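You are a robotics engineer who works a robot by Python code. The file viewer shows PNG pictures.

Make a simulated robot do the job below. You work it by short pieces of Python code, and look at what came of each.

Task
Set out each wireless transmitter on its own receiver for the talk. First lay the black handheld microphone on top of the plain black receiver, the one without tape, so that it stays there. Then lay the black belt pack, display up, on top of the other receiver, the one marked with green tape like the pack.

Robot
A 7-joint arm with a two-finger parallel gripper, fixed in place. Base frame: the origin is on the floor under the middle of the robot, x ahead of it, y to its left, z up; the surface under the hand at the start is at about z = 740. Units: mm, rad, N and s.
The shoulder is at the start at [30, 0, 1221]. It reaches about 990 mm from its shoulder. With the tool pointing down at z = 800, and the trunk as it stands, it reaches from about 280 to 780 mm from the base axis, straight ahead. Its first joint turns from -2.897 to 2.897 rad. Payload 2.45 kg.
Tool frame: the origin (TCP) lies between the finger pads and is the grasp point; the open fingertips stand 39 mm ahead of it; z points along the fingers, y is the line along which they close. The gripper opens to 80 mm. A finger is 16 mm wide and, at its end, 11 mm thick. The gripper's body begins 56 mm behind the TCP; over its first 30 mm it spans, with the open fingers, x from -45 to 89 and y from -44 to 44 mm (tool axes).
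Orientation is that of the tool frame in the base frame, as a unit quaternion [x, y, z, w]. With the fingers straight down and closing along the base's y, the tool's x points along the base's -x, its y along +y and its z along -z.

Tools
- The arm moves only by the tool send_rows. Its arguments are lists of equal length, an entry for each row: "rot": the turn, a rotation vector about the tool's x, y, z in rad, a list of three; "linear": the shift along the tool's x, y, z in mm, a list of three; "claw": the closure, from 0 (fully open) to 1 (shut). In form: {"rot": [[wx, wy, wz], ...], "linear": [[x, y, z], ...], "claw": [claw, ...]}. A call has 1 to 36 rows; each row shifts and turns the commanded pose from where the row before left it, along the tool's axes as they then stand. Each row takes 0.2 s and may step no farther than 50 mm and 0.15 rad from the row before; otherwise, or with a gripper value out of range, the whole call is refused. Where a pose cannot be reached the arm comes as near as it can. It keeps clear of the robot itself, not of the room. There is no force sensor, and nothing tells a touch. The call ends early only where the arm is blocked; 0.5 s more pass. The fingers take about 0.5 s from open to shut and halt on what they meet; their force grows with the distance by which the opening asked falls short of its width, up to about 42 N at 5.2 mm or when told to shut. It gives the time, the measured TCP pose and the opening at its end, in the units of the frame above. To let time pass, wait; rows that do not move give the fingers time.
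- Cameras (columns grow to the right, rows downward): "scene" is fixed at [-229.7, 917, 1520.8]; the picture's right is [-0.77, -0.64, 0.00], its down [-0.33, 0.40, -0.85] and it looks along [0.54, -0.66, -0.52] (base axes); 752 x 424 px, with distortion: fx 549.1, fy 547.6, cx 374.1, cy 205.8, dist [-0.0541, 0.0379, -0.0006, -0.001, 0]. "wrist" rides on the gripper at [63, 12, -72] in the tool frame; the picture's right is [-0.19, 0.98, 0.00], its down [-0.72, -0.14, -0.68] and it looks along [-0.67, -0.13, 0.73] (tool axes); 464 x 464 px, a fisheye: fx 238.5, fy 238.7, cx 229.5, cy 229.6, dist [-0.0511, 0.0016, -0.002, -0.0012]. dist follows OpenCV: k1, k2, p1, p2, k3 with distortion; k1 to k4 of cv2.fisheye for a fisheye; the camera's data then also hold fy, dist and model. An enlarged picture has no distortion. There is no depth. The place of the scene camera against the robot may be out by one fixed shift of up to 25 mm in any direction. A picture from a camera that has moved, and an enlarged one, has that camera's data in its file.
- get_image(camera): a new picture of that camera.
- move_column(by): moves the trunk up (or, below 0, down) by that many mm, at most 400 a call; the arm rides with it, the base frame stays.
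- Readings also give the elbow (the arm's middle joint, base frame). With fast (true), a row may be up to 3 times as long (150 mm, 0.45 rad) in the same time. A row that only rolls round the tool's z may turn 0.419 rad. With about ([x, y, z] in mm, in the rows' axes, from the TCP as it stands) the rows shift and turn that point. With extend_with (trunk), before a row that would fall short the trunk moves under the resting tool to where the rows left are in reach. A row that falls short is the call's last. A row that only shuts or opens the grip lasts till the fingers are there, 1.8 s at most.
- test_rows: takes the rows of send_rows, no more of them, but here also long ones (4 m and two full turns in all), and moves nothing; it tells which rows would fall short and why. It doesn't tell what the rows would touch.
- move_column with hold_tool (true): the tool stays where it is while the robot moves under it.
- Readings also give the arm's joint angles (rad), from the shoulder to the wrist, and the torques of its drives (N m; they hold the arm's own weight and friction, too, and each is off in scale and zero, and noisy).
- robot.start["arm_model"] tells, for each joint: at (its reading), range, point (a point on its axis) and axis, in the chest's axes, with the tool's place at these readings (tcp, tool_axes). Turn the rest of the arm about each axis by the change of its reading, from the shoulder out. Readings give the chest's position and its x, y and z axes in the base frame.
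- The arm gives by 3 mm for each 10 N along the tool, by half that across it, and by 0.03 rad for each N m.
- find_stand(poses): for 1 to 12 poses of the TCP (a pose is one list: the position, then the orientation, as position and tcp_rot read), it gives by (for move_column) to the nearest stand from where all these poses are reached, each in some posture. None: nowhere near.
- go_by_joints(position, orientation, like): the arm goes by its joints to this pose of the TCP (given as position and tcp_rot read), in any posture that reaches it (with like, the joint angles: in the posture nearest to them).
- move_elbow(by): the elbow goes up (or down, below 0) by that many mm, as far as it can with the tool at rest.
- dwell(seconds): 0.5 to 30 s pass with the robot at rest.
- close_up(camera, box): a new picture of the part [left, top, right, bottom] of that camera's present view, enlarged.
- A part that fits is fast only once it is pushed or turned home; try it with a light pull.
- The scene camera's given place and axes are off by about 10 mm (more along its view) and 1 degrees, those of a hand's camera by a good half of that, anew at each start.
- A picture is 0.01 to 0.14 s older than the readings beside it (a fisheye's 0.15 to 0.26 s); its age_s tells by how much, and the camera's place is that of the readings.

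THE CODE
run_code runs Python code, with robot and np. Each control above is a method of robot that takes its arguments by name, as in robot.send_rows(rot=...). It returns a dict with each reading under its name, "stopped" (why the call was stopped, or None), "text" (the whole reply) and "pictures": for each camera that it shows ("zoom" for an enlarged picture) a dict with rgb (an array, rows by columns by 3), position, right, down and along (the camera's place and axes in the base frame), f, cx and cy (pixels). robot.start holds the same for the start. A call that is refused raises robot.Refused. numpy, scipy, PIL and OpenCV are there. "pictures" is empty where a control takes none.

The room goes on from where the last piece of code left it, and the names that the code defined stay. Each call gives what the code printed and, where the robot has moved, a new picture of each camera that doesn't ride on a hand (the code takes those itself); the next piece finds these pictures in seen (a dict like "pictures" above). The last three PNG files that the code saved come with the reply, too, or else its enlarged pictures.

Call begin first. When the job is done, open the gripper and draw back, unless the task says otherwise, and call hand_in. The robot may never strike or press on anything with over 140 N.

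Request:
begin()

```text
The code runs in /workdir/runs/start0.
t: 0.0
position: [375.9, 380.1, 1063.2]
tcp_rot: [0.0, 1.0, 0.0, 0.0]
gripper_width: 79.9
joint angles: [-0.911, 0.579, -0.099, 1.909, 0.089, 0.658, 0.757]
joint torques: [-2.03, -23.27, 0.38, -5.35, -0.03, -0.37, 0.21]
elbow: [189.4, 200.3, 1538.2]
trunk travel left (down, up): [-250.0, 290.0]
chest position: [0.9, -0.8, 1219.9]
chest axes: [[1.0, -0.0002, -0.0003], [0.0002, 1.0, -0.0002], [0.0003, 0.0002, 1.0]]
at 0 s; pictures: scene
```

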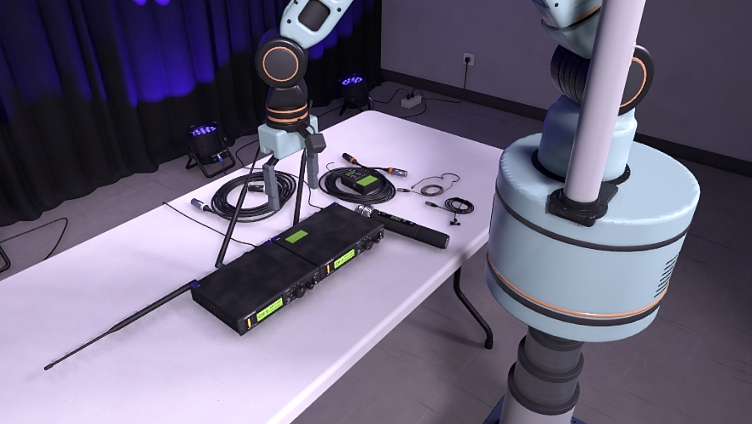

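```python
import numpy as np
from PIL import Image
print(robot.start.keys())
print(robot.start['arm_model'])
for k,v in robot.start['pictures'].items():
    print(k,{a:b for a,b in v.items() if a!='rgb'})
w=robot.get_image(camera='wrist')
print(w['text'])
print({a:b for a,b in w['pictures']['wrist'].items() if a!='rgb'})
Image.fromarray(w['pictures']['wrist']['rgb']).resize((928,928),Image.LANCZOS).save('w.png')
z=robot.close_up(camera='scene',box=[300,140,490,260])
Image.fromarray(z['pictures']['zoom']['rgb']).save('z1.png')
print({a:b for a,b in z['pictures']['zoom'].items() if a!='rgb'})
z=robot.close_up(camera='scene',box=[170,170,410,350])
Image.fromarray(z['pictures']['zoom']['rgb']).save('z2.png')
```

```text
dict_keys(['stopped', 'text', 't', 'position', 'tcp_rot', 'gripper_width', 'joint angles', 'joint torques', 'elbow', 'trunk travel left (down, up)', 'chest position', 'chest axes', 'pictures', 'arm_model'])
{'at': [-0.91159, 0.5798, -0.10018, 1.90869, 0.08988, 0.65712, 0.75677], 'range': [[-2.86234, 2.86234], [-1.46608, 2.05949], [-2.56563, 2.56563], [0.03491, 2.56563], [-2.86234, 2.86234], [-2.00713, 2.00713], [-3.00197, 3.00197]], 'point': [[29.7, -0.2, -172.8], [29.7, -0.2, 0.3], [70.5, 52.5, 102.1], [189.0, 199.0, 318.1], [262.4, 273.2, 247.4], [375.6, 380.0, 45.9], [375.6, 380.0, -24.1]], 'axis': [[0.0003, 0.0002, -1.0], [-0.7905, 0.6125, -0.0001], [0.3353, 0.4329, 0.8367], [-0.7353, 0.6756, -0.0549], [0.4445, 0.4195, -0.7915], [-0.6864, 0.7272, 0.0], [0.0003, 0.0002, -1.0]], 'slides': [False, False, False, False, False, False, False], 'tcp': [375.7, 380.1, -157.8], 'tool_axes': [[-1.0, 0.0002, -0.0003], [0.0002, 1.0, 0.0002], [0.0003, 0.0002, -1.0]]}
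scene {'position': array([-229.7,  917. , 1520.8]), 'right': array([-0.7723, -0.6353,  0.    ]), 'down': array([-0.3321,  0.4037, -0.8525]), 'along': array([ 0.5416, -0.6584, -0.5227]), 'f': 549.1, 'cx': 374.1, 'cy': 205.8, 'fy': 547.6, 'dist': array([-0.0541,  0.0379, -0.0006, -0.001 ,  0.    ]), 'model': 'radial', 'age_s': 0.027}
wrist {'position': array([ 312.8,  391.7, 1133.7]), 'right': array([ 0.1934,  0.9812, -0.0015]), 'down': array([ 0.7193, -0.1407,  0.6802]), 'along': array([ 0.6672, -0.1327, -0.733 ]), 'f': 238.5, 'cx': 229.5, 'cy': 229.6, 'fy': 238.7, 'dist': array([-0.0511,  0.0016, -0.002 , -0.0012]), 'model': 'fisheye', 'age_s': 0.242}
taken
{'position': array([ 312.8,  391.7, 1133.7]), 'right': array([ 0.1934,  0.9812, -0.0015]), 'down': array([ 0.7193, -0.1407,  0.6802]), 'along': array([ 0.6672, -0.1327, -0.733 ]), 'f': 238.5, 'cx': 229.5, 'cy': 229.6, 'fy': 238.7, 'dist': array([-0.0511,  0.0016, -0.002 , -0.0012]), 'model': 'fisheye', 'age_s': 0.242}
{'position': array([-229.7,  917. , 1520.8]), 'right': array([-0.7723, -0.6353,  0.    ]), 'down': array([-0.3321,  0.4037, -0.8525]), 'along': array([ 0.5416, -0.6584, -0.5227]), 'f': 1912.1, 'cx': 302.5, 'cy': 230.4, 'age_s': 0.027}
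at 0 s; pictures: w.png, z1.png, z2.png
```

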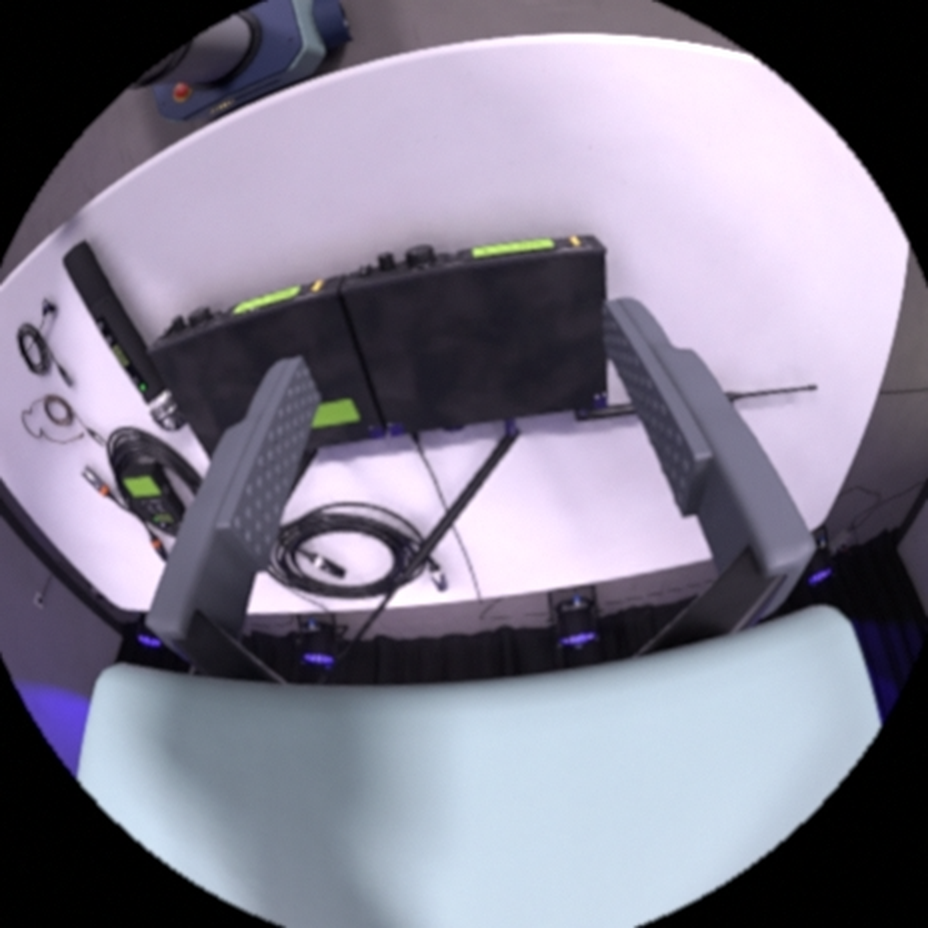

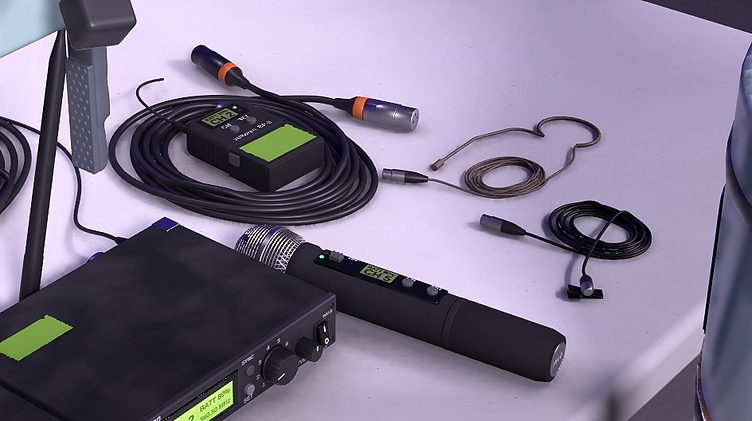

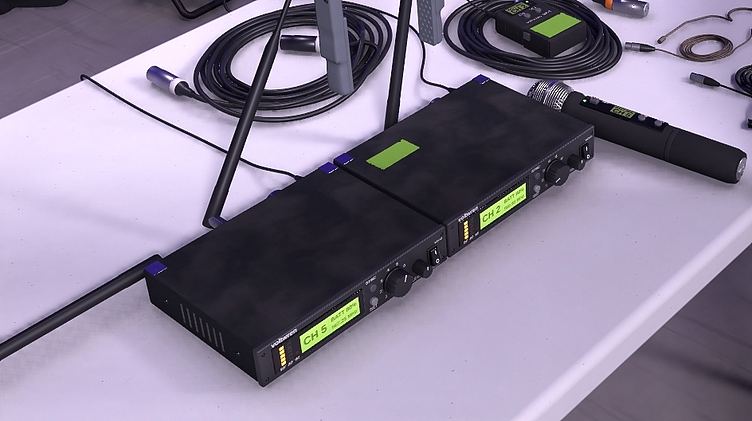

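```python
import cv2
from scipy.spatial.transform import Rotation as R
def ray(c,u,v):
    fy=c.get('fy',c['f'])
    K=np.array([[c['f'],0,c['cx']],[0,fy,c['cy']],[0,0,1.]])
    p=np.array([[[u,v]]],float)
    m=c.get('model')
    if m=='fisheye':
        xd=(u-c['cx'])/c['f']; yd=(v-c['cy'])/fy
        td=np.hypot(xd,yd); k=c['dist']; t=td
        for i in range(30):
            g=t*(1+k[0]*t**2+k[1]*t**4+k[2]*t**6+k[3]*t**8)-td
            dg=1+3*k[0]*t**2+5*k[1]*t**4+7*k[2]*t**6+9*k[3]*t**8
            t-=g/dg
        s=np.sin(t)/max(td,1e-9)
        d=np.array([xd*s,yd*s,np.cos(t)])
    elif m=='radial':
        q=cv2.undistortPoints(p,K,np.array(c['dist']))[0,0]; d=np.array([q[0],q[1],1])
    else:
        d=np.array([(u-c['cx'])/c['f'],(v-c['cy'])/fy,1])
    d=d[0]*np.array(c['right'])+d[1]*np.array(c['down'])+d[2]*np.array(c['along'])
    return np.array(c['position'],float),d/np.linalg.norm(d)
def atz(c,u,v,z):
    o,d=ray(c,u,v); return o+d*(z-o[2])/d[2]
def proj(c,P):
    P=np.array(P,float)-c['position']
    x,y,z=P@c['right'],P@c['down'],P@c['along']
    fy=c.get('fy',c['f']); m=c.get('model')
    if m=='fisheye':
        r=np.hypot(x,y); t=np.arctan2(r,z); k=c['dist']
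        td=t*(1+k[0]*t**2+k[1]*t**4+k[2]*t**6+k[3]*t**8)
        return np.array([c['cx']+c['f']*td*x/r,c['cy']+fy*td*y/r])
    x/=z;y/=z
    if m=='radial':
        k=c['dist']; r2=x*x+y*y; s=1+k[0]*r2+k[1]*r2**2+k[4]*r2**3
        x,y=x*s+2*k[2]*x*y+k[3]*(r2+2*x*x), y*s+k[2]*(r2+2*y*y)+2*k[3]*x*y
    return np.array([c['cx']+c['f']*x,c['cy']+fy*y])
def tri(*rays):
    A=np.zeros((3,3));b=np.zeros(3)
    for o,d in rays:
        M=np.eye(3)-np.outer(d,d);A+=M;b+=M@o
    P=np.linalg.solve(A,b)
    return P,[round(float(np.linalg.norm(np.cross(P-o,d))),1) for o,d in rays]
np.set_printoptions(precision=1,suppress=True)
S=robot.start['pictures']['scene']; W0=w['pictures']['wrist']
pts={'rx front left top':((238,322),(605,248)),'rx back left top':((190,288),(606,405)),'mic tail':((447,242),(75,250)),'mic head':((362,210),(168,415)),'tape rx':((296,236),(335,413)),'tape pack':((367,181),(142,487)),'rx fr right':((384,225),(150,348)),'ant tip':((45,368),(817,387))}
for k,(a,b) in pts.items():
    print(k,tri(ray(S,*a),ray(W0,b[0]/2-.25,b[1]/2-.25)),atz(S,*a,760))
```

```text
rx front left top (array([441.3, 486.4, 793.9]), [11.7, 11.7]) [486.3 469.9 760. ]
rx back left top (array([605.4, 483.2, 781.8]), [12.3, 12.3]) [648.2 469.6 760. ]
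mic tail (array([291. ,  26. , 795.5]), [3.7, 3.7]) [318.  -23.8 760. ]
mic head (array([463.9, 115.3, 861.2]), [1.7, 1.7]) [569.7  -4.9 760. ]
tape rx (array([524.3, 254.3, 833.9]), [10.0, 10.0]) [615.8 188.4 760. ]
tape pack (array([534.9,  16.9, 865. ]), [3.3, 3.3]) [ 660.8 -133.6  760. ]
rx fr right (array([409.8, 106.4, 835.5]), [1.8, 1.8]) [480.8  14.2 760. ]
ant tip (array([632.3, 770.8, 765.4]), [14.1, 14.1]) [659.9 770.5 760. ]
at 0 s; pictures: none, as the robot has not moved
```

```python
state={'p':np.array(robot.start['position']),'q':np.array(robot.start['tcp_rot']),'claw':0.0}
def upd(r):
    state['p']=np.array(r['position'],float);state['q']=np.array(r['tcp_rot'],float);state['r']=r
    return r
def plan(p1,R1,claw=None,step=30,astep=0.1,p0=None,R0=None,smooth=True):
    p0=state['p'] if p0 is None else p0
    R0=R.from_quat(state['q']) if R0 is None else R0
    claw=state['claw'] if claw is None else claw
    p1=np.array(p1,float)
    rv=(R0.inv()*R1).as_rotvec()
    n=int(max(1,np.ceil(np.linalg.norm(p1-p0)/step),np.ceil(np.linalg.norm(rv)/astep)))
    if smooth and n>=2:
        wts=np.array([0.33,0.67]+[1.0]*(n-1)+[0.67,0.33])
    else: wts=np.ones(n)
    s=np.concatenate([[0],np.cumsum(wts)/wts.sum()])
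    rot=[];lin=[]
    for i in range(len(wts)):
        Ra=R0*R.from_rotvec(rv*s[i]); ds=s[i+1]-s[i]
        lin.append(Ra.inv().apply((p1-p0)*ds).tolist()); rot.append((rv*ds).tolist())
    return dict(rot=rot,linear=lin,claw=[claw]*len(rot))
def move(p1,R1=None,claw=None,step=30,astep=0.1,test=True,quiet=False):
    R1=R.from_quat(state['q']) if R1 is None else R1
    pl=plan(p1,R1,claw,step,astep)
    if claw is not None: state['claw']=claw
    n=len(pl['rot'])
    for i in range(0,n,36):
        r=upd(robot.send_rows(**{k:v[i:i+36] for k,v in pl.items()}))
        if r['stopped']: print('STOPPED',r['stopped'],r['text']);break
    if not quiet: print('at',state['p'],'err',state['p']-np.array(p1),'aerr',np.round((R1.inv()*R.from_quat(state['q'])).as_rotvec(),3).tolist(),'w',r['gripper_width'],'j',r['joint angles'])
    return r
def Rdown(yaw=0,pitch=0,roll=0):
    # yaw about base z; pitch about the tool's y
    return R.from_euler('z',yaw,degrees=True)*R.from_quat([0,1,0,0])*R.from_euler('y',pitch,degrees=True)*R.from_euler('x',roll,degrees=True)
shots={}
def shot(name,save=True):
    c=robot.get_image(camera='wrist')['pictures']['wrist']; shots[name]=c
    if save: Image.fromarray(c['rgb']).resize((928,928),Image.LANCZOS).save(name+'.png')
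    return c
def zoom(name,cam,box):
    c=robot.close_up(camera=cam,box=box)['pictures']['zoom']; shots[name]=c
    Image.fromarray(c['rgb']).save(name+'.png'); return c
pl=plan([400,40,1030],Rdown(0))
print(robot.test_rows(**pl)['text'])
move([400,40,1030],Rdown(0))
shot('a1')
```

```text
every row is in reach
at [ 400.5   41.1 1028. ] err [ 0.5  1.1 -2. ] aerr [0.0, 0.0, 0.0] w 79.9 j [-0.162, 0.44, -0.061, 2.356, 0.077, 0.347, 0.035]
at 4 s; pictures: scene, a1.png
```

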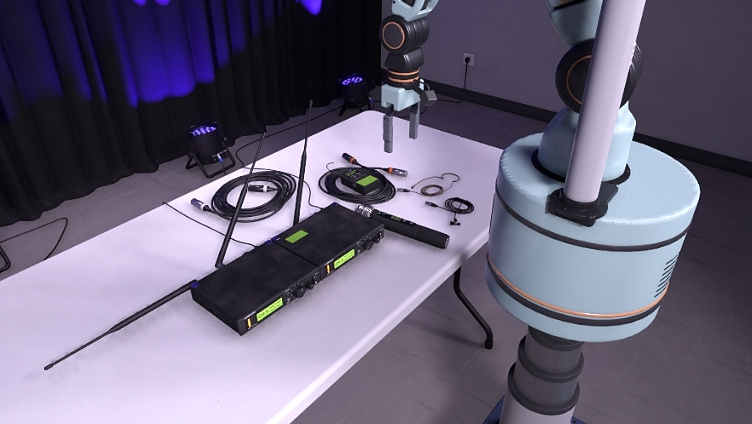

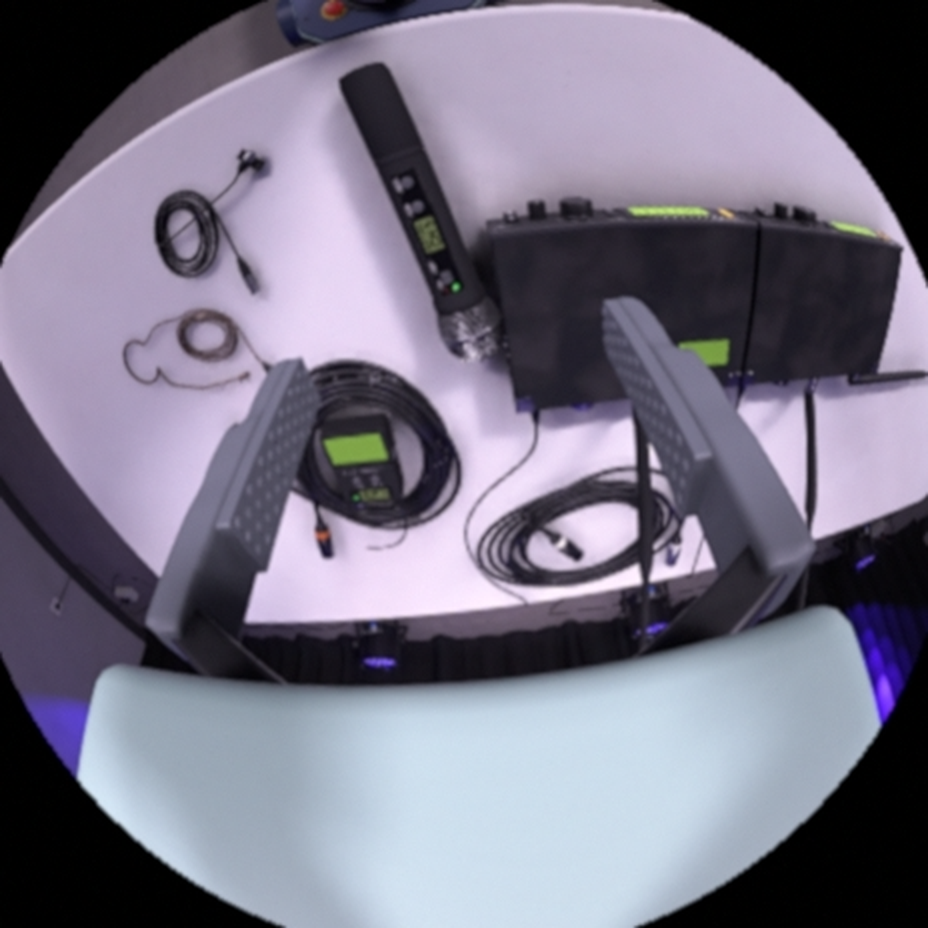

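```python
A1=shots['a1']
for k,(u,v) in {'tail':(365,70),'head':(475,358),'led':(456,287),'packled':(356,497),'fr':(487,226),'br':(516,410),'mid f':(759,224),'mid b':(742,377)}.items():
    print(k,atz(A1,u/2-.25,v/2-.25,760),atz(A1,u/2-.25,v/2-.25,785))
zoom('a1z','wrist',[130,20,290,200])
move([480,-60,960],Rdown(0))
shot('a2')
zoom('a2z','wrist',[140,100,320,280])
```

```text
tail [289.4  -1.8 760. ] [293.    2.3 785. ]
head [539.9  26.2 760. ] [525.1  28.2 785. ]
led [473.9  23.5 760. ] [464.   25.6 785. ]
packled [ 682.2 -128.4  760. ] [ 657.  -115.1  785. ]
fr [429.2  55.1 760. ] [422.6  55.  785. ]
br [600.  53. 760.] [580.9  53.  785. ]
mid f [439.2 282.7 760. ] [431.9 265.8 785. ]
mid b [595.6 280.9 760. ] [576.8 264.1 785. ]
at [480.3 -63.  962.2] err [ 0.3 -3.   2.2] aerr [0.0, 0.002, 0.0] w 79.9 j [0.117, 0.702, -0.024, 2.098, 0.047, 0.344, -0.18]
at 6 s; pictures: scene, a1z.png, a2.png, a2z.png
```

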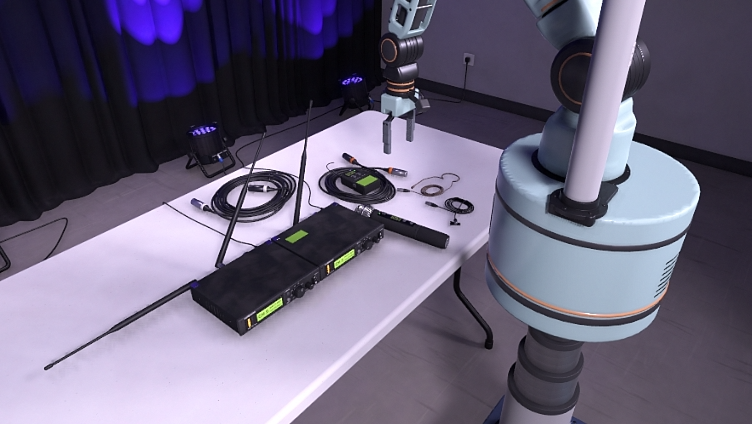

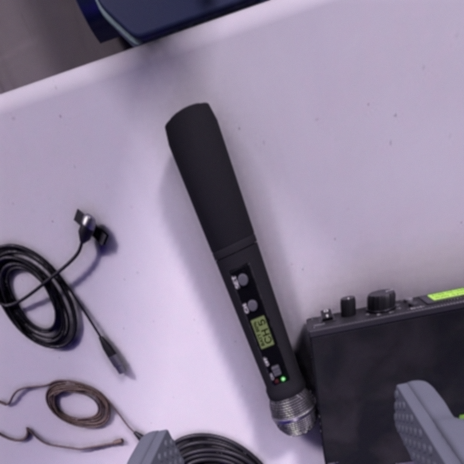

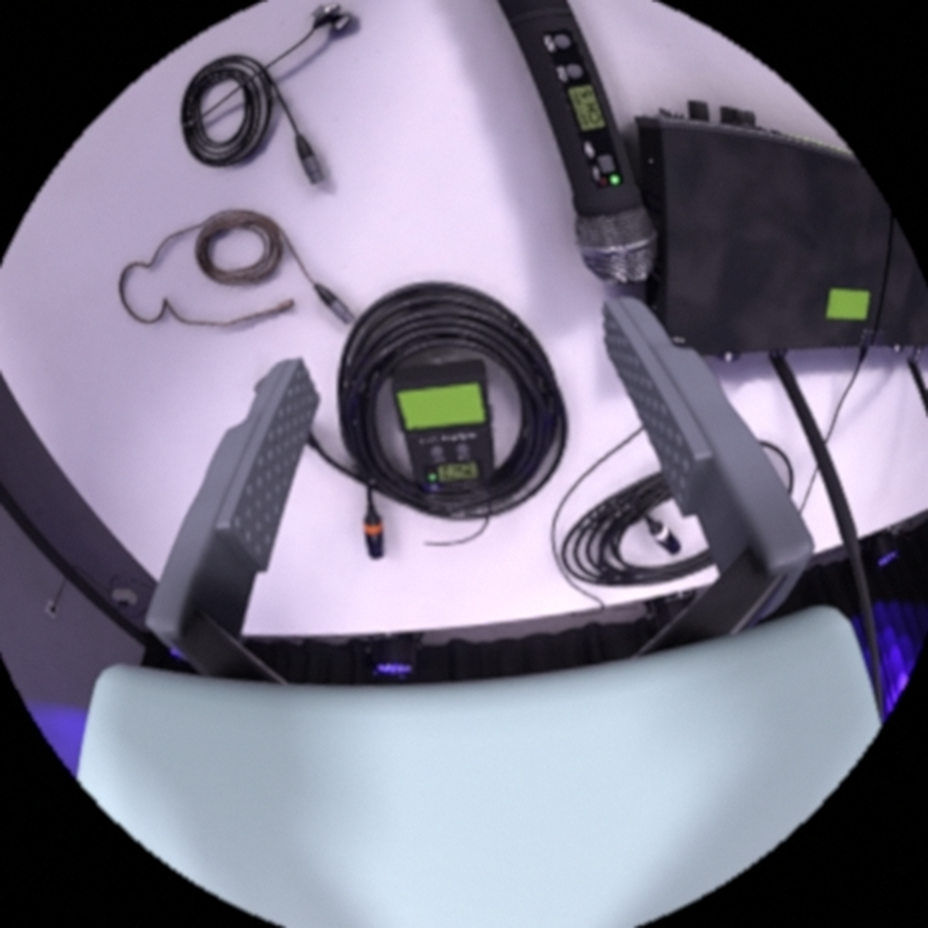

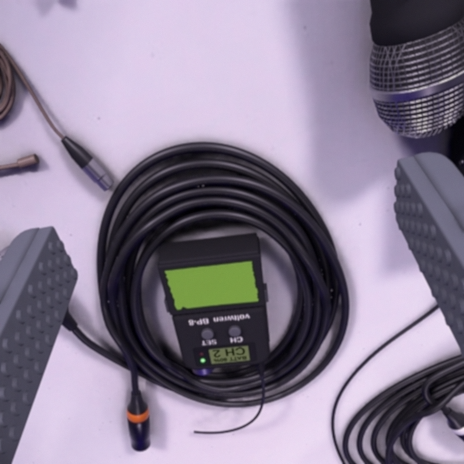

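```python
poses={}
def shotp(name,save=True):
    c=shot(name,save); c['tp']=state['p'].copy(); c['tq']=state['q'].copy(); return c
move([600,-100,930],Rdown(0)); shotp('a3',False)
zoom('a3z','wrist',[150,60,310,220])
move([540,-110,960],Rdown(60)); shotp('a4')
move([520,40,980],Rdown(-60)); shotp('a5')
```

```text
at [601.6 -97.8 931.2] err [1.6 2.2 1.2] aerr [0.0, 0.002, 0.0] w 79.9 j [0.152, 0.927, -0.024, 1.663, 0.037, 0.553, -0.197]
at [ 538.6 -111.5  958.3] err [-1.4 -1.5 -1.7] aerr [0.002, 0.001, -0.003] w 79.9 j [0.382, 0.803, 0.216, 1.885, -0.335, 0.485, -0.981]
at [520.6  41.3 980.2] err [0.6 1.3 0.2] aerr [0.0, 0.0, 0.004] w 79.9 j [-0.319, 0.728, -0.293, 1.984, 0.426, 0.485, 0.766]
at 17 s; pictures: scene, a3z.png, a4.png, a5.png
```

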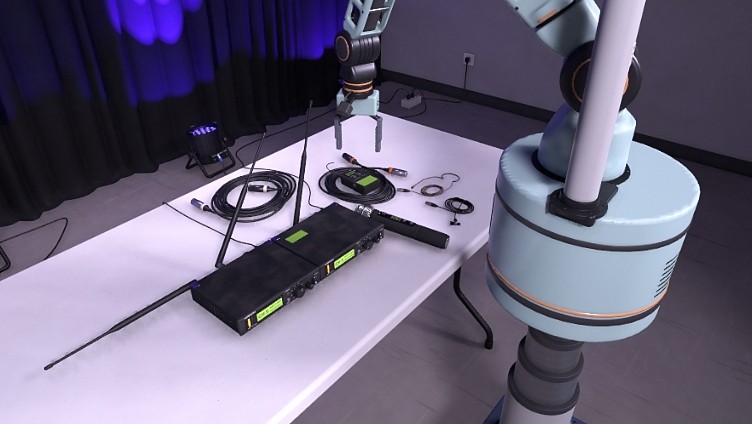

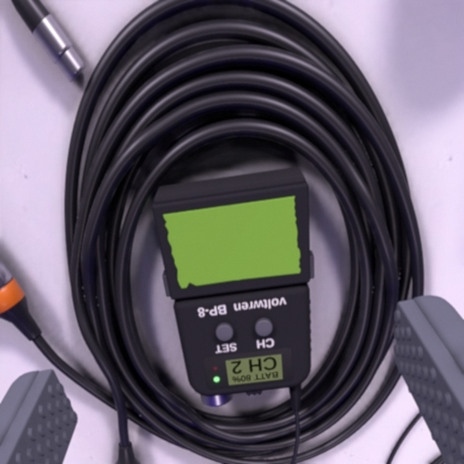

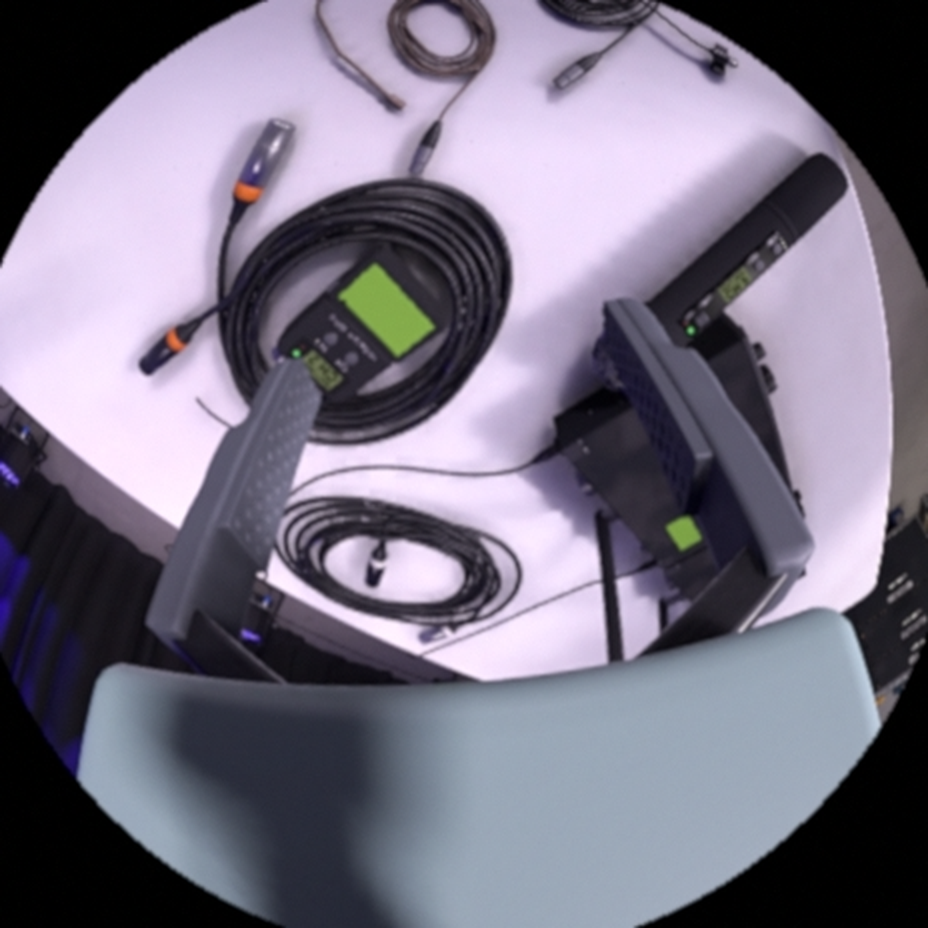

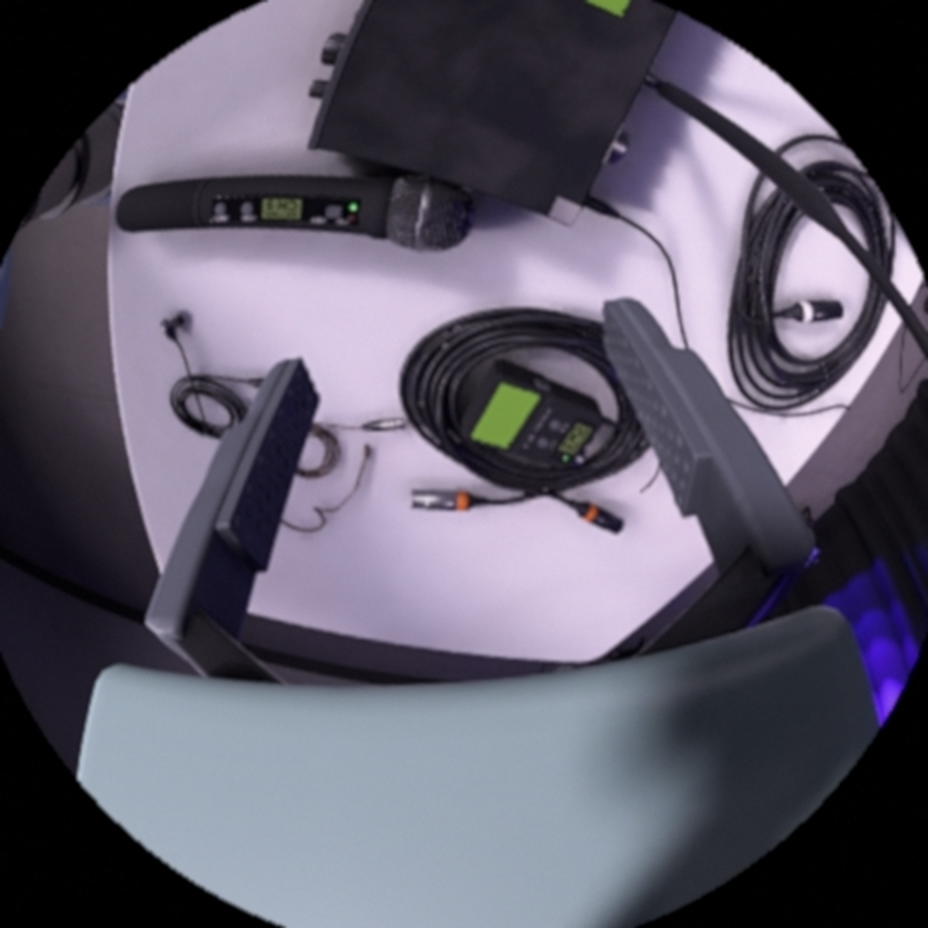

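```python
from scipy.optimize import least_squares
shots['a0']=W0
Image.fromarray(shots['a3']['rgb']).resize((928,928),Image.LANCZOS).save('a3.png')
def led(c,u,v,r=4):
    im=c['rgb'].astype(float); u0=int(round(u));v0=int(round(v))
    p=im[v0-r:v0+r+1,u0-r:u0+r+1]; g=np.clip(p[...,1]-0.5*(p[...,0]+p[...,2]),0,None)
    g=np.clip(g-0.4*g.max(),0,None)
    vv,uu=np.mgrid[v0-r:v0+r+1,u0-r:u0+r+1]
    return (g*uu).sum()/g.sum(),(g*vv).sum()/g.sum()
h=lambda u,v:(u/2-.25,v/2-.25)
obs={
'micled':{'a1':led(shots['a1'],*h(456,287),3),'a2':led(shots['a2'],*h(615,180),3),'a4':led(shots['a4'],*h(691,330),3),'a5':led(shots['a5'],*h(353,207),3)},
'packled':{'a1':led(shots['a1'],*h(356,497),1),'a2':led(shots['a2'],*h(432,477),2),'a4':led(shots['a4'],*h(296,353),2),'a5':led(shots['a5'],*h(566,458),1),'a3z':led(shots['a3z'],217,379,5),'a2z':led(shots['a2z'],202,360,3)},
'pt1':{'a1':h(322,438),'a2':h(397,392),'a4':h(374,263),'a5':h(471,437),'a3z':(163,214),'a2z':(164,271)},
'pt2':{'a1':h(379,433),'a2':h(479,383),'a4':h(436,328),'a5':h(502,382),'a3z':(295,196),'a2z':(252,261)},
'pt3':{'a1':h(388,459),'a2':h(486,421),'a4':h(398,358),'a5':h(540,394),'a3z':(300,273),'a2z':(258,301)},
'pt4':{'a1':h(331,466),'a2':h(406,430),'a4':h(339,296),'a5':h(506,448),'a3z':(179,288),'a2z':(176,310)},
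'orange1':{'a1':h(322,536),'a2':h(373,528),'a4':h(177,342),'a5':h(591,514),'a2z':(138,415)},
'rxtape':{'a2':h(848,304),'a4':h(683,533),},
'rx_fr':{'a1':h(487,223),'a2':h(636,117),'a5':h(309,148),'a0':h(150,348)},
'rx_br':{'a1':h(516,412),'a4':h(555,417),'a5':h(569,225)},
'miccenterdisp':{'a1':h(429,234),'a2':h(587,107),'a4':h(736,286),'a5':h(282,209)},
}
def corr(c,x):
    # x: 3 rotation (camera axes), 3 shift (camera axes)
    B=np.array([c['right'],c['down'],c['along']]).T
    B2=B@R.from_rotvec(x[:3]).as_matrix()
    d=dict(c); d['right'],d['down'],d['along']=B2.T; d['position']=np.array(c['position'])+B@x[3:6]
    return d
for k,o in obs.items(): print(k,tri(*[ray(shots[n],*uv) for n,uv in o.items()]))
for n in ['a3','a3z','a2','a2z']: print(n,{a:np.round(b,3).tolist() if a!='model' else b for a,b in shots[n].items() if a!='rgb'})
```

```text
micled (array([464.5,  26.6, 780.2]), [1.6, 2.0, 1.8, 4.2])
packled (array([ 670.4, -120.2,  772.2]), [1.5, 1.0, 2.6, 2.9, 0.7, 0.7])
pt1 (array([ 589.8, -126. ,  770. ]), [2.3, 1.0, 2.9, 3.4, 1.2, 1.6])
pt2 (array([593.5, -70.4, 770.3]), [1.7, 1.1, 2.2, 3.8, 0.7, 1.2])
pt3 (array([624.7, -71.2, 771.3]), [1.7, 0.7, 2.8, 5.0, 0.2, 1.4])
pt4 (array([ 619.2, -126.6,  774.5]), [3.3, 1.6, 1.9, 5.0, 1.1, 0.7])
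orange1 (array([ 742.6, -195.5,  755.5]), [3.1, 1.5, 2.6, 4.7, 0.5])
rxtape (array([552. , 220.4, 781.2]), [2.0, 2.0])
rx_fr (array([426.8,  52.6, 770.9]), [3.9, 7.4, 6.6, 5.0])
rx_br (array([591.1,  51.7, 759.3]), [9.3, 9.1, 3.0])
miccenterdisp (array([421.6,  16.7, 780.4]), [1.4, 1.7, 1.6, 3.5])
a3 {'position': [535.7, -85.4, 1002.4], 'right': [0.194, 0.981, -0.0], 'down': [0.72, -0.143, 0.68], 'along': [0.667, -0.132, -0.734], 'f': 238.5, 'cx': 229.5, 'cy': 229.6, 'fy': 238.7, 'dist': [-0.051, 0.002, -0.002, -0.001], 'model': 'fisheye', 'age_s': 0.229, 'tp': [601.6, -97.8, 931.2], 'tq': [0.0, 1.0, 0.0, -0.001]}
a3z {'position': [535.7, -85.4, 1002.4], 'right': [0.194, 0.981, -0.0], 'down': [0.72, -0.143, 0.68], 'along': [0.667, -0.132, -0.734], 'f': 506.2, 'cx': 230.2, 'cy': 484.3, 'age_s': 0.229}
a2 {'position': [418.8, -50.4, 1034.3], 'right': [0.194, 0.981, 0.0], 'down': [0.72, -0.142, 0.679], 'along': [0.666, -0.131, -0.734], 'f': 238.5, 'cx': 229.5, 'cy': 229.6, 'fy': 238.7, 'dist': [-0.051, 0.002, -0.002, -0.001], 'model': 'fisheye', 'age_s': 0.222}
a2z {'position': [418.8, -50.4, 1034.3], 'right': [0.194, 0.981, 0.0], 'down': [0.72, -0.142, 0.679], 'along': [0.666, -0.131, -0.734], 'f': 505.6, 'cx': 230.4, 'cy': 341.1, 'age_s': 0.222}
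at 17 s; pictures: a3.png
```

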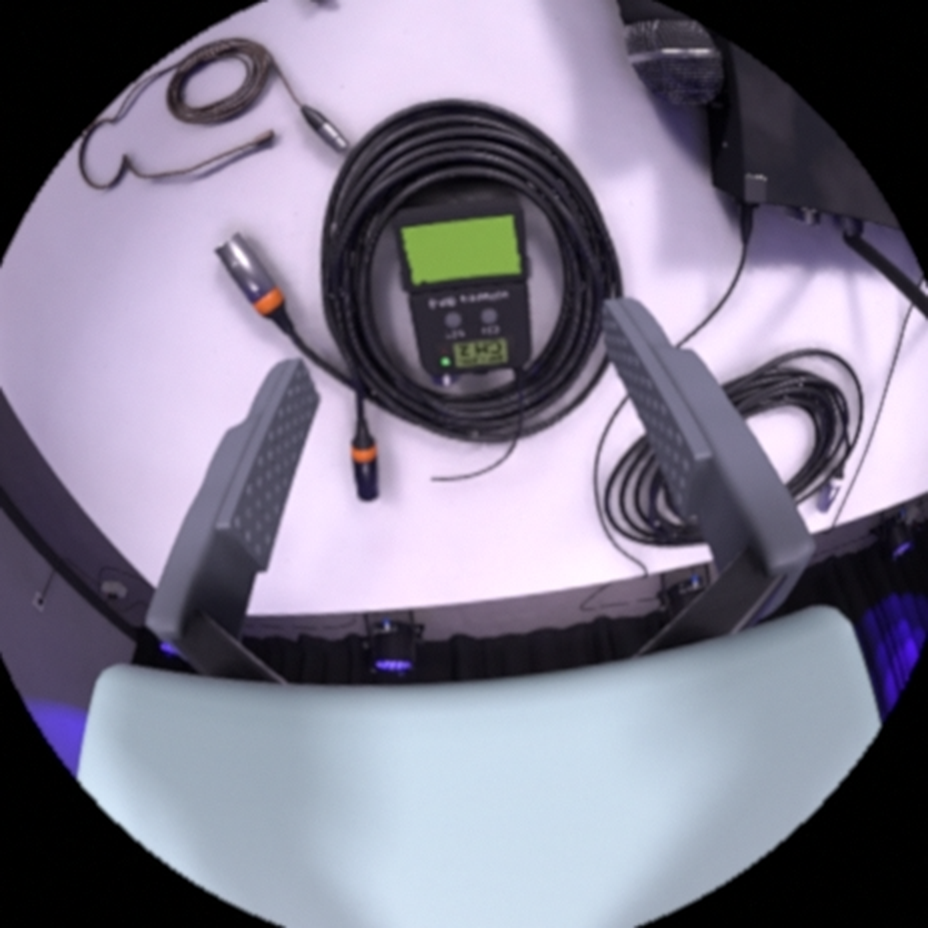

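```python
obs['packled']['a3']=led(shots['a3'],*h(445,361),2)
obs['orange1']['a3']=h(364,454)
obs['orange2']={'a3':h(268,301),'a4':h(248,192),'a5':h(463,501)}
obs['earmic']={'a1':h(246,376),'a2':h(287,304),'a3':h(266,138),'a4':h(395,104),'a5':h(367,451)}
obs['white']={'a1':h(562,543),'a2':h(665,536),'a4':h(375,565),'a5':h(809,311)}
use=[k for k in obs if k not in('rx_fr','rx_br','rxtape')]
def BA(obs,use,verbose=True):
    base=lambda n:n.rstrip('z')
    views=sorted({base(n) for k in use for n in obs[k]})
    P0=np.array([tri(*[ray(shots[n],*uv) for n,uv in obs[k].items()])[0] for k in use])
    def cam(n,x):
        i=views.index(base(n)); c=corr(shots[n],x[:6]); dv=x[6+6*i:12+6*i]
        c=corr(c,np.concatenate([dv[:3],[0,0,0]])); c['position']=c['position']+dv[3:]; return c
    nv=6+6*len(views)
    def f(x):
        P=x[nv:].reshape(-1,3); r=[]
        cs={n:cam(n,x) for k in use for n in obs[k]}
        for k,p in zip(use,P):
            for n,uv in obs[k].items():
                sg=0.35 if 'led' in k else 0.8
                if n.endswith('z'): sg*=2
                r+=list((proj(cs[n],p)-uv)/sg)
        r+=list(x[:3]/0.01)+list(x[3:6]/5)
        dv=x[6:nv].reshape(-1,6); r+=list((dv[:,:3]/0.002).ravel())+list((dv[:,3:]/1.0).ravel())
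        return np.array(r)
    s=least_squares(f,np.concatenate([np.zeros(nv),P0.ravel()]),loss='soft_l1',x_scale='jac')
    cov=np.linalg.inv(s.jac.T@s.jac); sd=np.sqrt(np.diag(cov))
    if verbose:
        print('mount',np.round(s.x[:6],4).tolist(),'sd',np.round(sd[:6],4).tolist(),'rms',np.sqrt(np.mean(s.fun**2)))
        for i,k in enumerate(use): print(k,s.x[nv+3*i:nv+3*i+3],sd[nv+3*i:nv+3*i+3])
    return s.x[:6],{k:s.x[nv+3*i:nv+3*i+3] for i,k in enumerate(use)},{n:cam(n,s.x) for k in use for n in obs[k]}
X,PT,CS=BA(obs,use)
for k in ('rx_fr','rx_br','rxtape'): print(k,tri(*[ray(corr(shots[n],X),*uv) for n,uv in obs[k].items()]))
```

```text
mount [0.0045, 0.0083, 0.0034, 0.7827, 0.9501, 1.0781] sd [0.005, 0.0054, 0.0061, 1.8764, 3.7383, 3.981] rms 0.5588176049653871
micled [465.3  29.1 780.1] [1.5 1.4 5.7]
packled [ 671.8 -117.   770. ] [1.8 1.4 6.1]
pt1 [ 591.2 -122.8  768.1] [1.4 1.4 6.1]
pt2 [594.8 -67.2 768.8] [1.3 1.2 5.9]
pt3 [626.1 -68.  769.7] [1.5 1.3 6.1]
pt4 [ 621.  -123.4  771.9] [1.7 1.5 6.2]
orange1 [ 744.8 -192.4  751.7] [3.5 2.4 6.9]
miccenterdisp [422.4  19.  780.3] [1.8 1.6 5.8]
orange2 [ 616.6 -214.3  750.3] [2.2 2.7 7.1]
earmic [ 518.7 -186.8  741.2] [1.7 2.  6.4]
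white [826.6  93.3 748.9] [7.4 2.7 8.3]
rx_fr (array([428.3,  55.6, 767.4]), [4.7, 5.8, 3.7, 4.5])
rx_br (array([591. ,  54.4, 759.7]), [9.4, 11.8, 2.7])
rxtape (array([549.4, 219.8, 784.8]), [0.3, 0.3])
at 17 s; pictures: none, as the robot has not moved
```

```python
move([430,20,960],Rdown(0))
for p in (-30,30): print(p,Rdown(0,p).apply([0,0,1]),Rdown(0,p).apply([-0.67,-0.13,0.73]))
```

```text
at [431.1  20.4 957.3] err [ 1.1  0.4 -2.7] aerr [-0.004, -0.002, -0.002] w 79.9 j [-0.058, 0.656, -0.012, 2.262, 0.049, 0.22, -0.002]
-30 [ 0.5  0.  -0.9] [ 0.9 -0.1 -0.3]
30 [-0.5  0.  -0.9] [ 0.2 -0.1 -1. ]
at 20 s; pictures: scene
```

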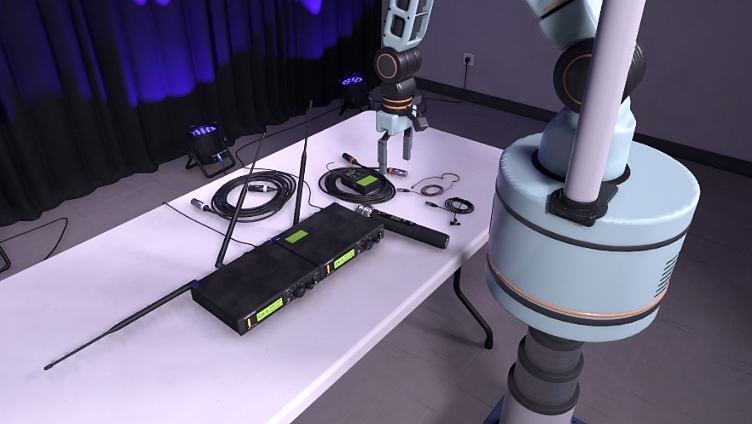

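```python
shotp('b0',False)
print(robot.test_rows(**plan([420,-10,930],Rdown(0,30)))['text'])
move([420,-10,930],Rdown(0,30)); shotp('b1')
zoom('b1z','wrist',[150,60,330,300])
pl=plan([430,-90,900],Rdown(70,0))
print(robot.test_rows(**pl)['text'])
move([430,-90,900],Rdown(70,0)); shotp('b2')
```

```text
every row is in reach
at [418.5 -11.3 934.1] err [-1.5 -1.3  4.1] aerr [-0.001, -0.008, -0.002] w 79.9 j [-0.016, 0.866, -0.049, 1.958, 0.035, 0.834, -0.058]
every row is in reach
at [431.4 -90.3 898.8] err [ 1.4 -0.3 -1.2] aerr [-0.003, 0.005, 0.002] w 79.9 j [0.311, 0.824, 0.103, 2.192, -0.55, 0.154, -0.916]
at 26 s; pictures: scene, b1.png, b1z.png, b2.png
```

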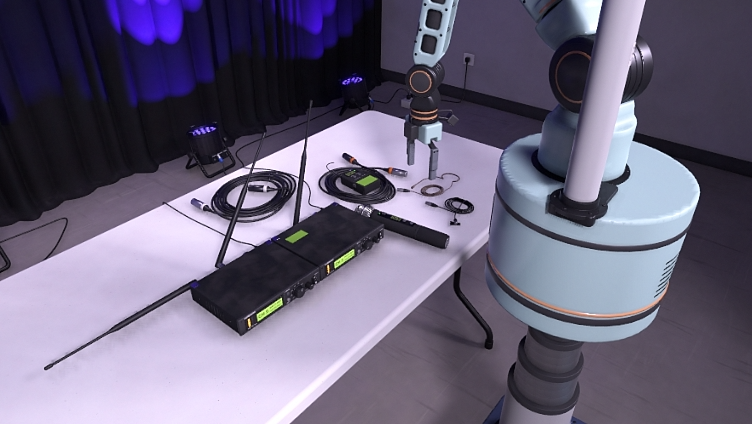

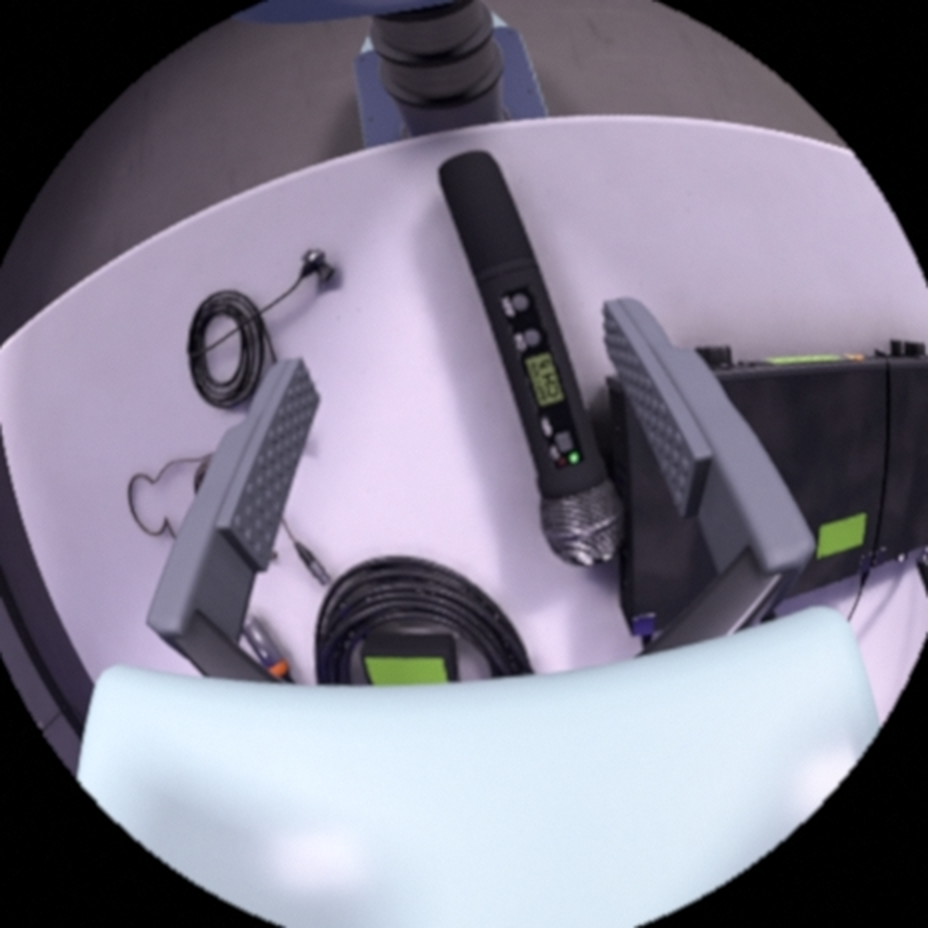

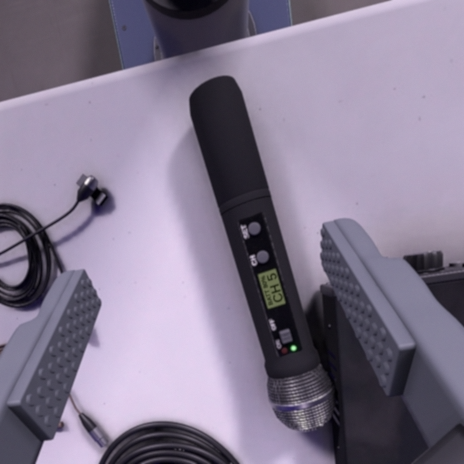

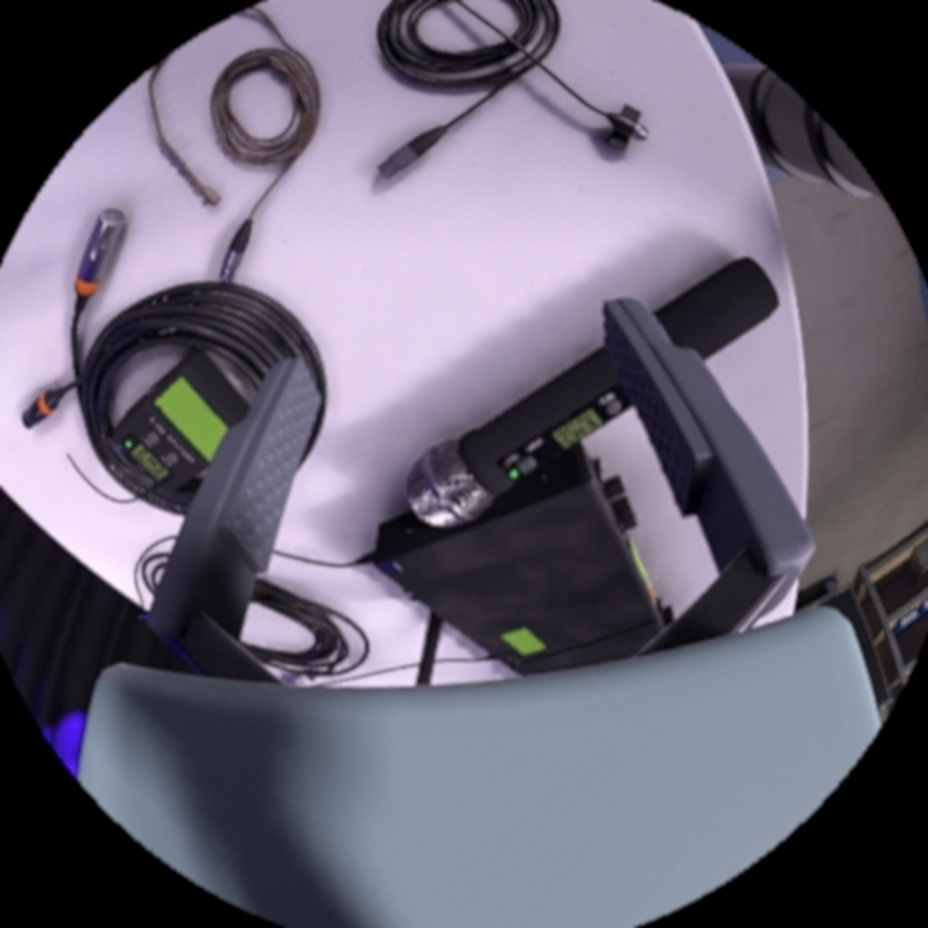

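```python
move([430,-60,960],Rdown(40,0))
move([420,170,950],Rdown(0,0)); shotp('c1')
move([420,380,940],Rdown(0,0)); shotp('c2')
move([440,330,940],Rdown(-10,20)); shotp('c3')
```

```text
at [429.  -60.  959.5] err [-1.   0.  -0.5] aerr [0.001, -0.002, 0.007] w 79.9 j [0.239, 0.658, 0.103, 2.255, -0.269, 0.237, -0.59]
at [416.5 171.3 949.9] err [-3.5  1.3 -0.1] aerr [0.004, 0.002, -0.012] w 79.9 j [-0.489, 0.702, -0.082, 2.187, 0.19, 0.264, 0.23]
at [422.2 377.9 941.2] err [ 2.2 -2.1  1.2] aerr [-0.002, 0.004, 0.008] w 79.9 j [-0.88, 0.867, -0.152, 1.789, 0.25, 0.504, 0.567]
at [440.  333.5 938.7] err [ 0.   3.5 -1.3] aerr [-0.001, 0.0, -0.002] w 79.9 j [-0.613, 0.932, -0.033, 1.67, 0.365, 0.831, 0.476]
at 36 s; pictures: scene, c1.png, c2.png, c3.png
```

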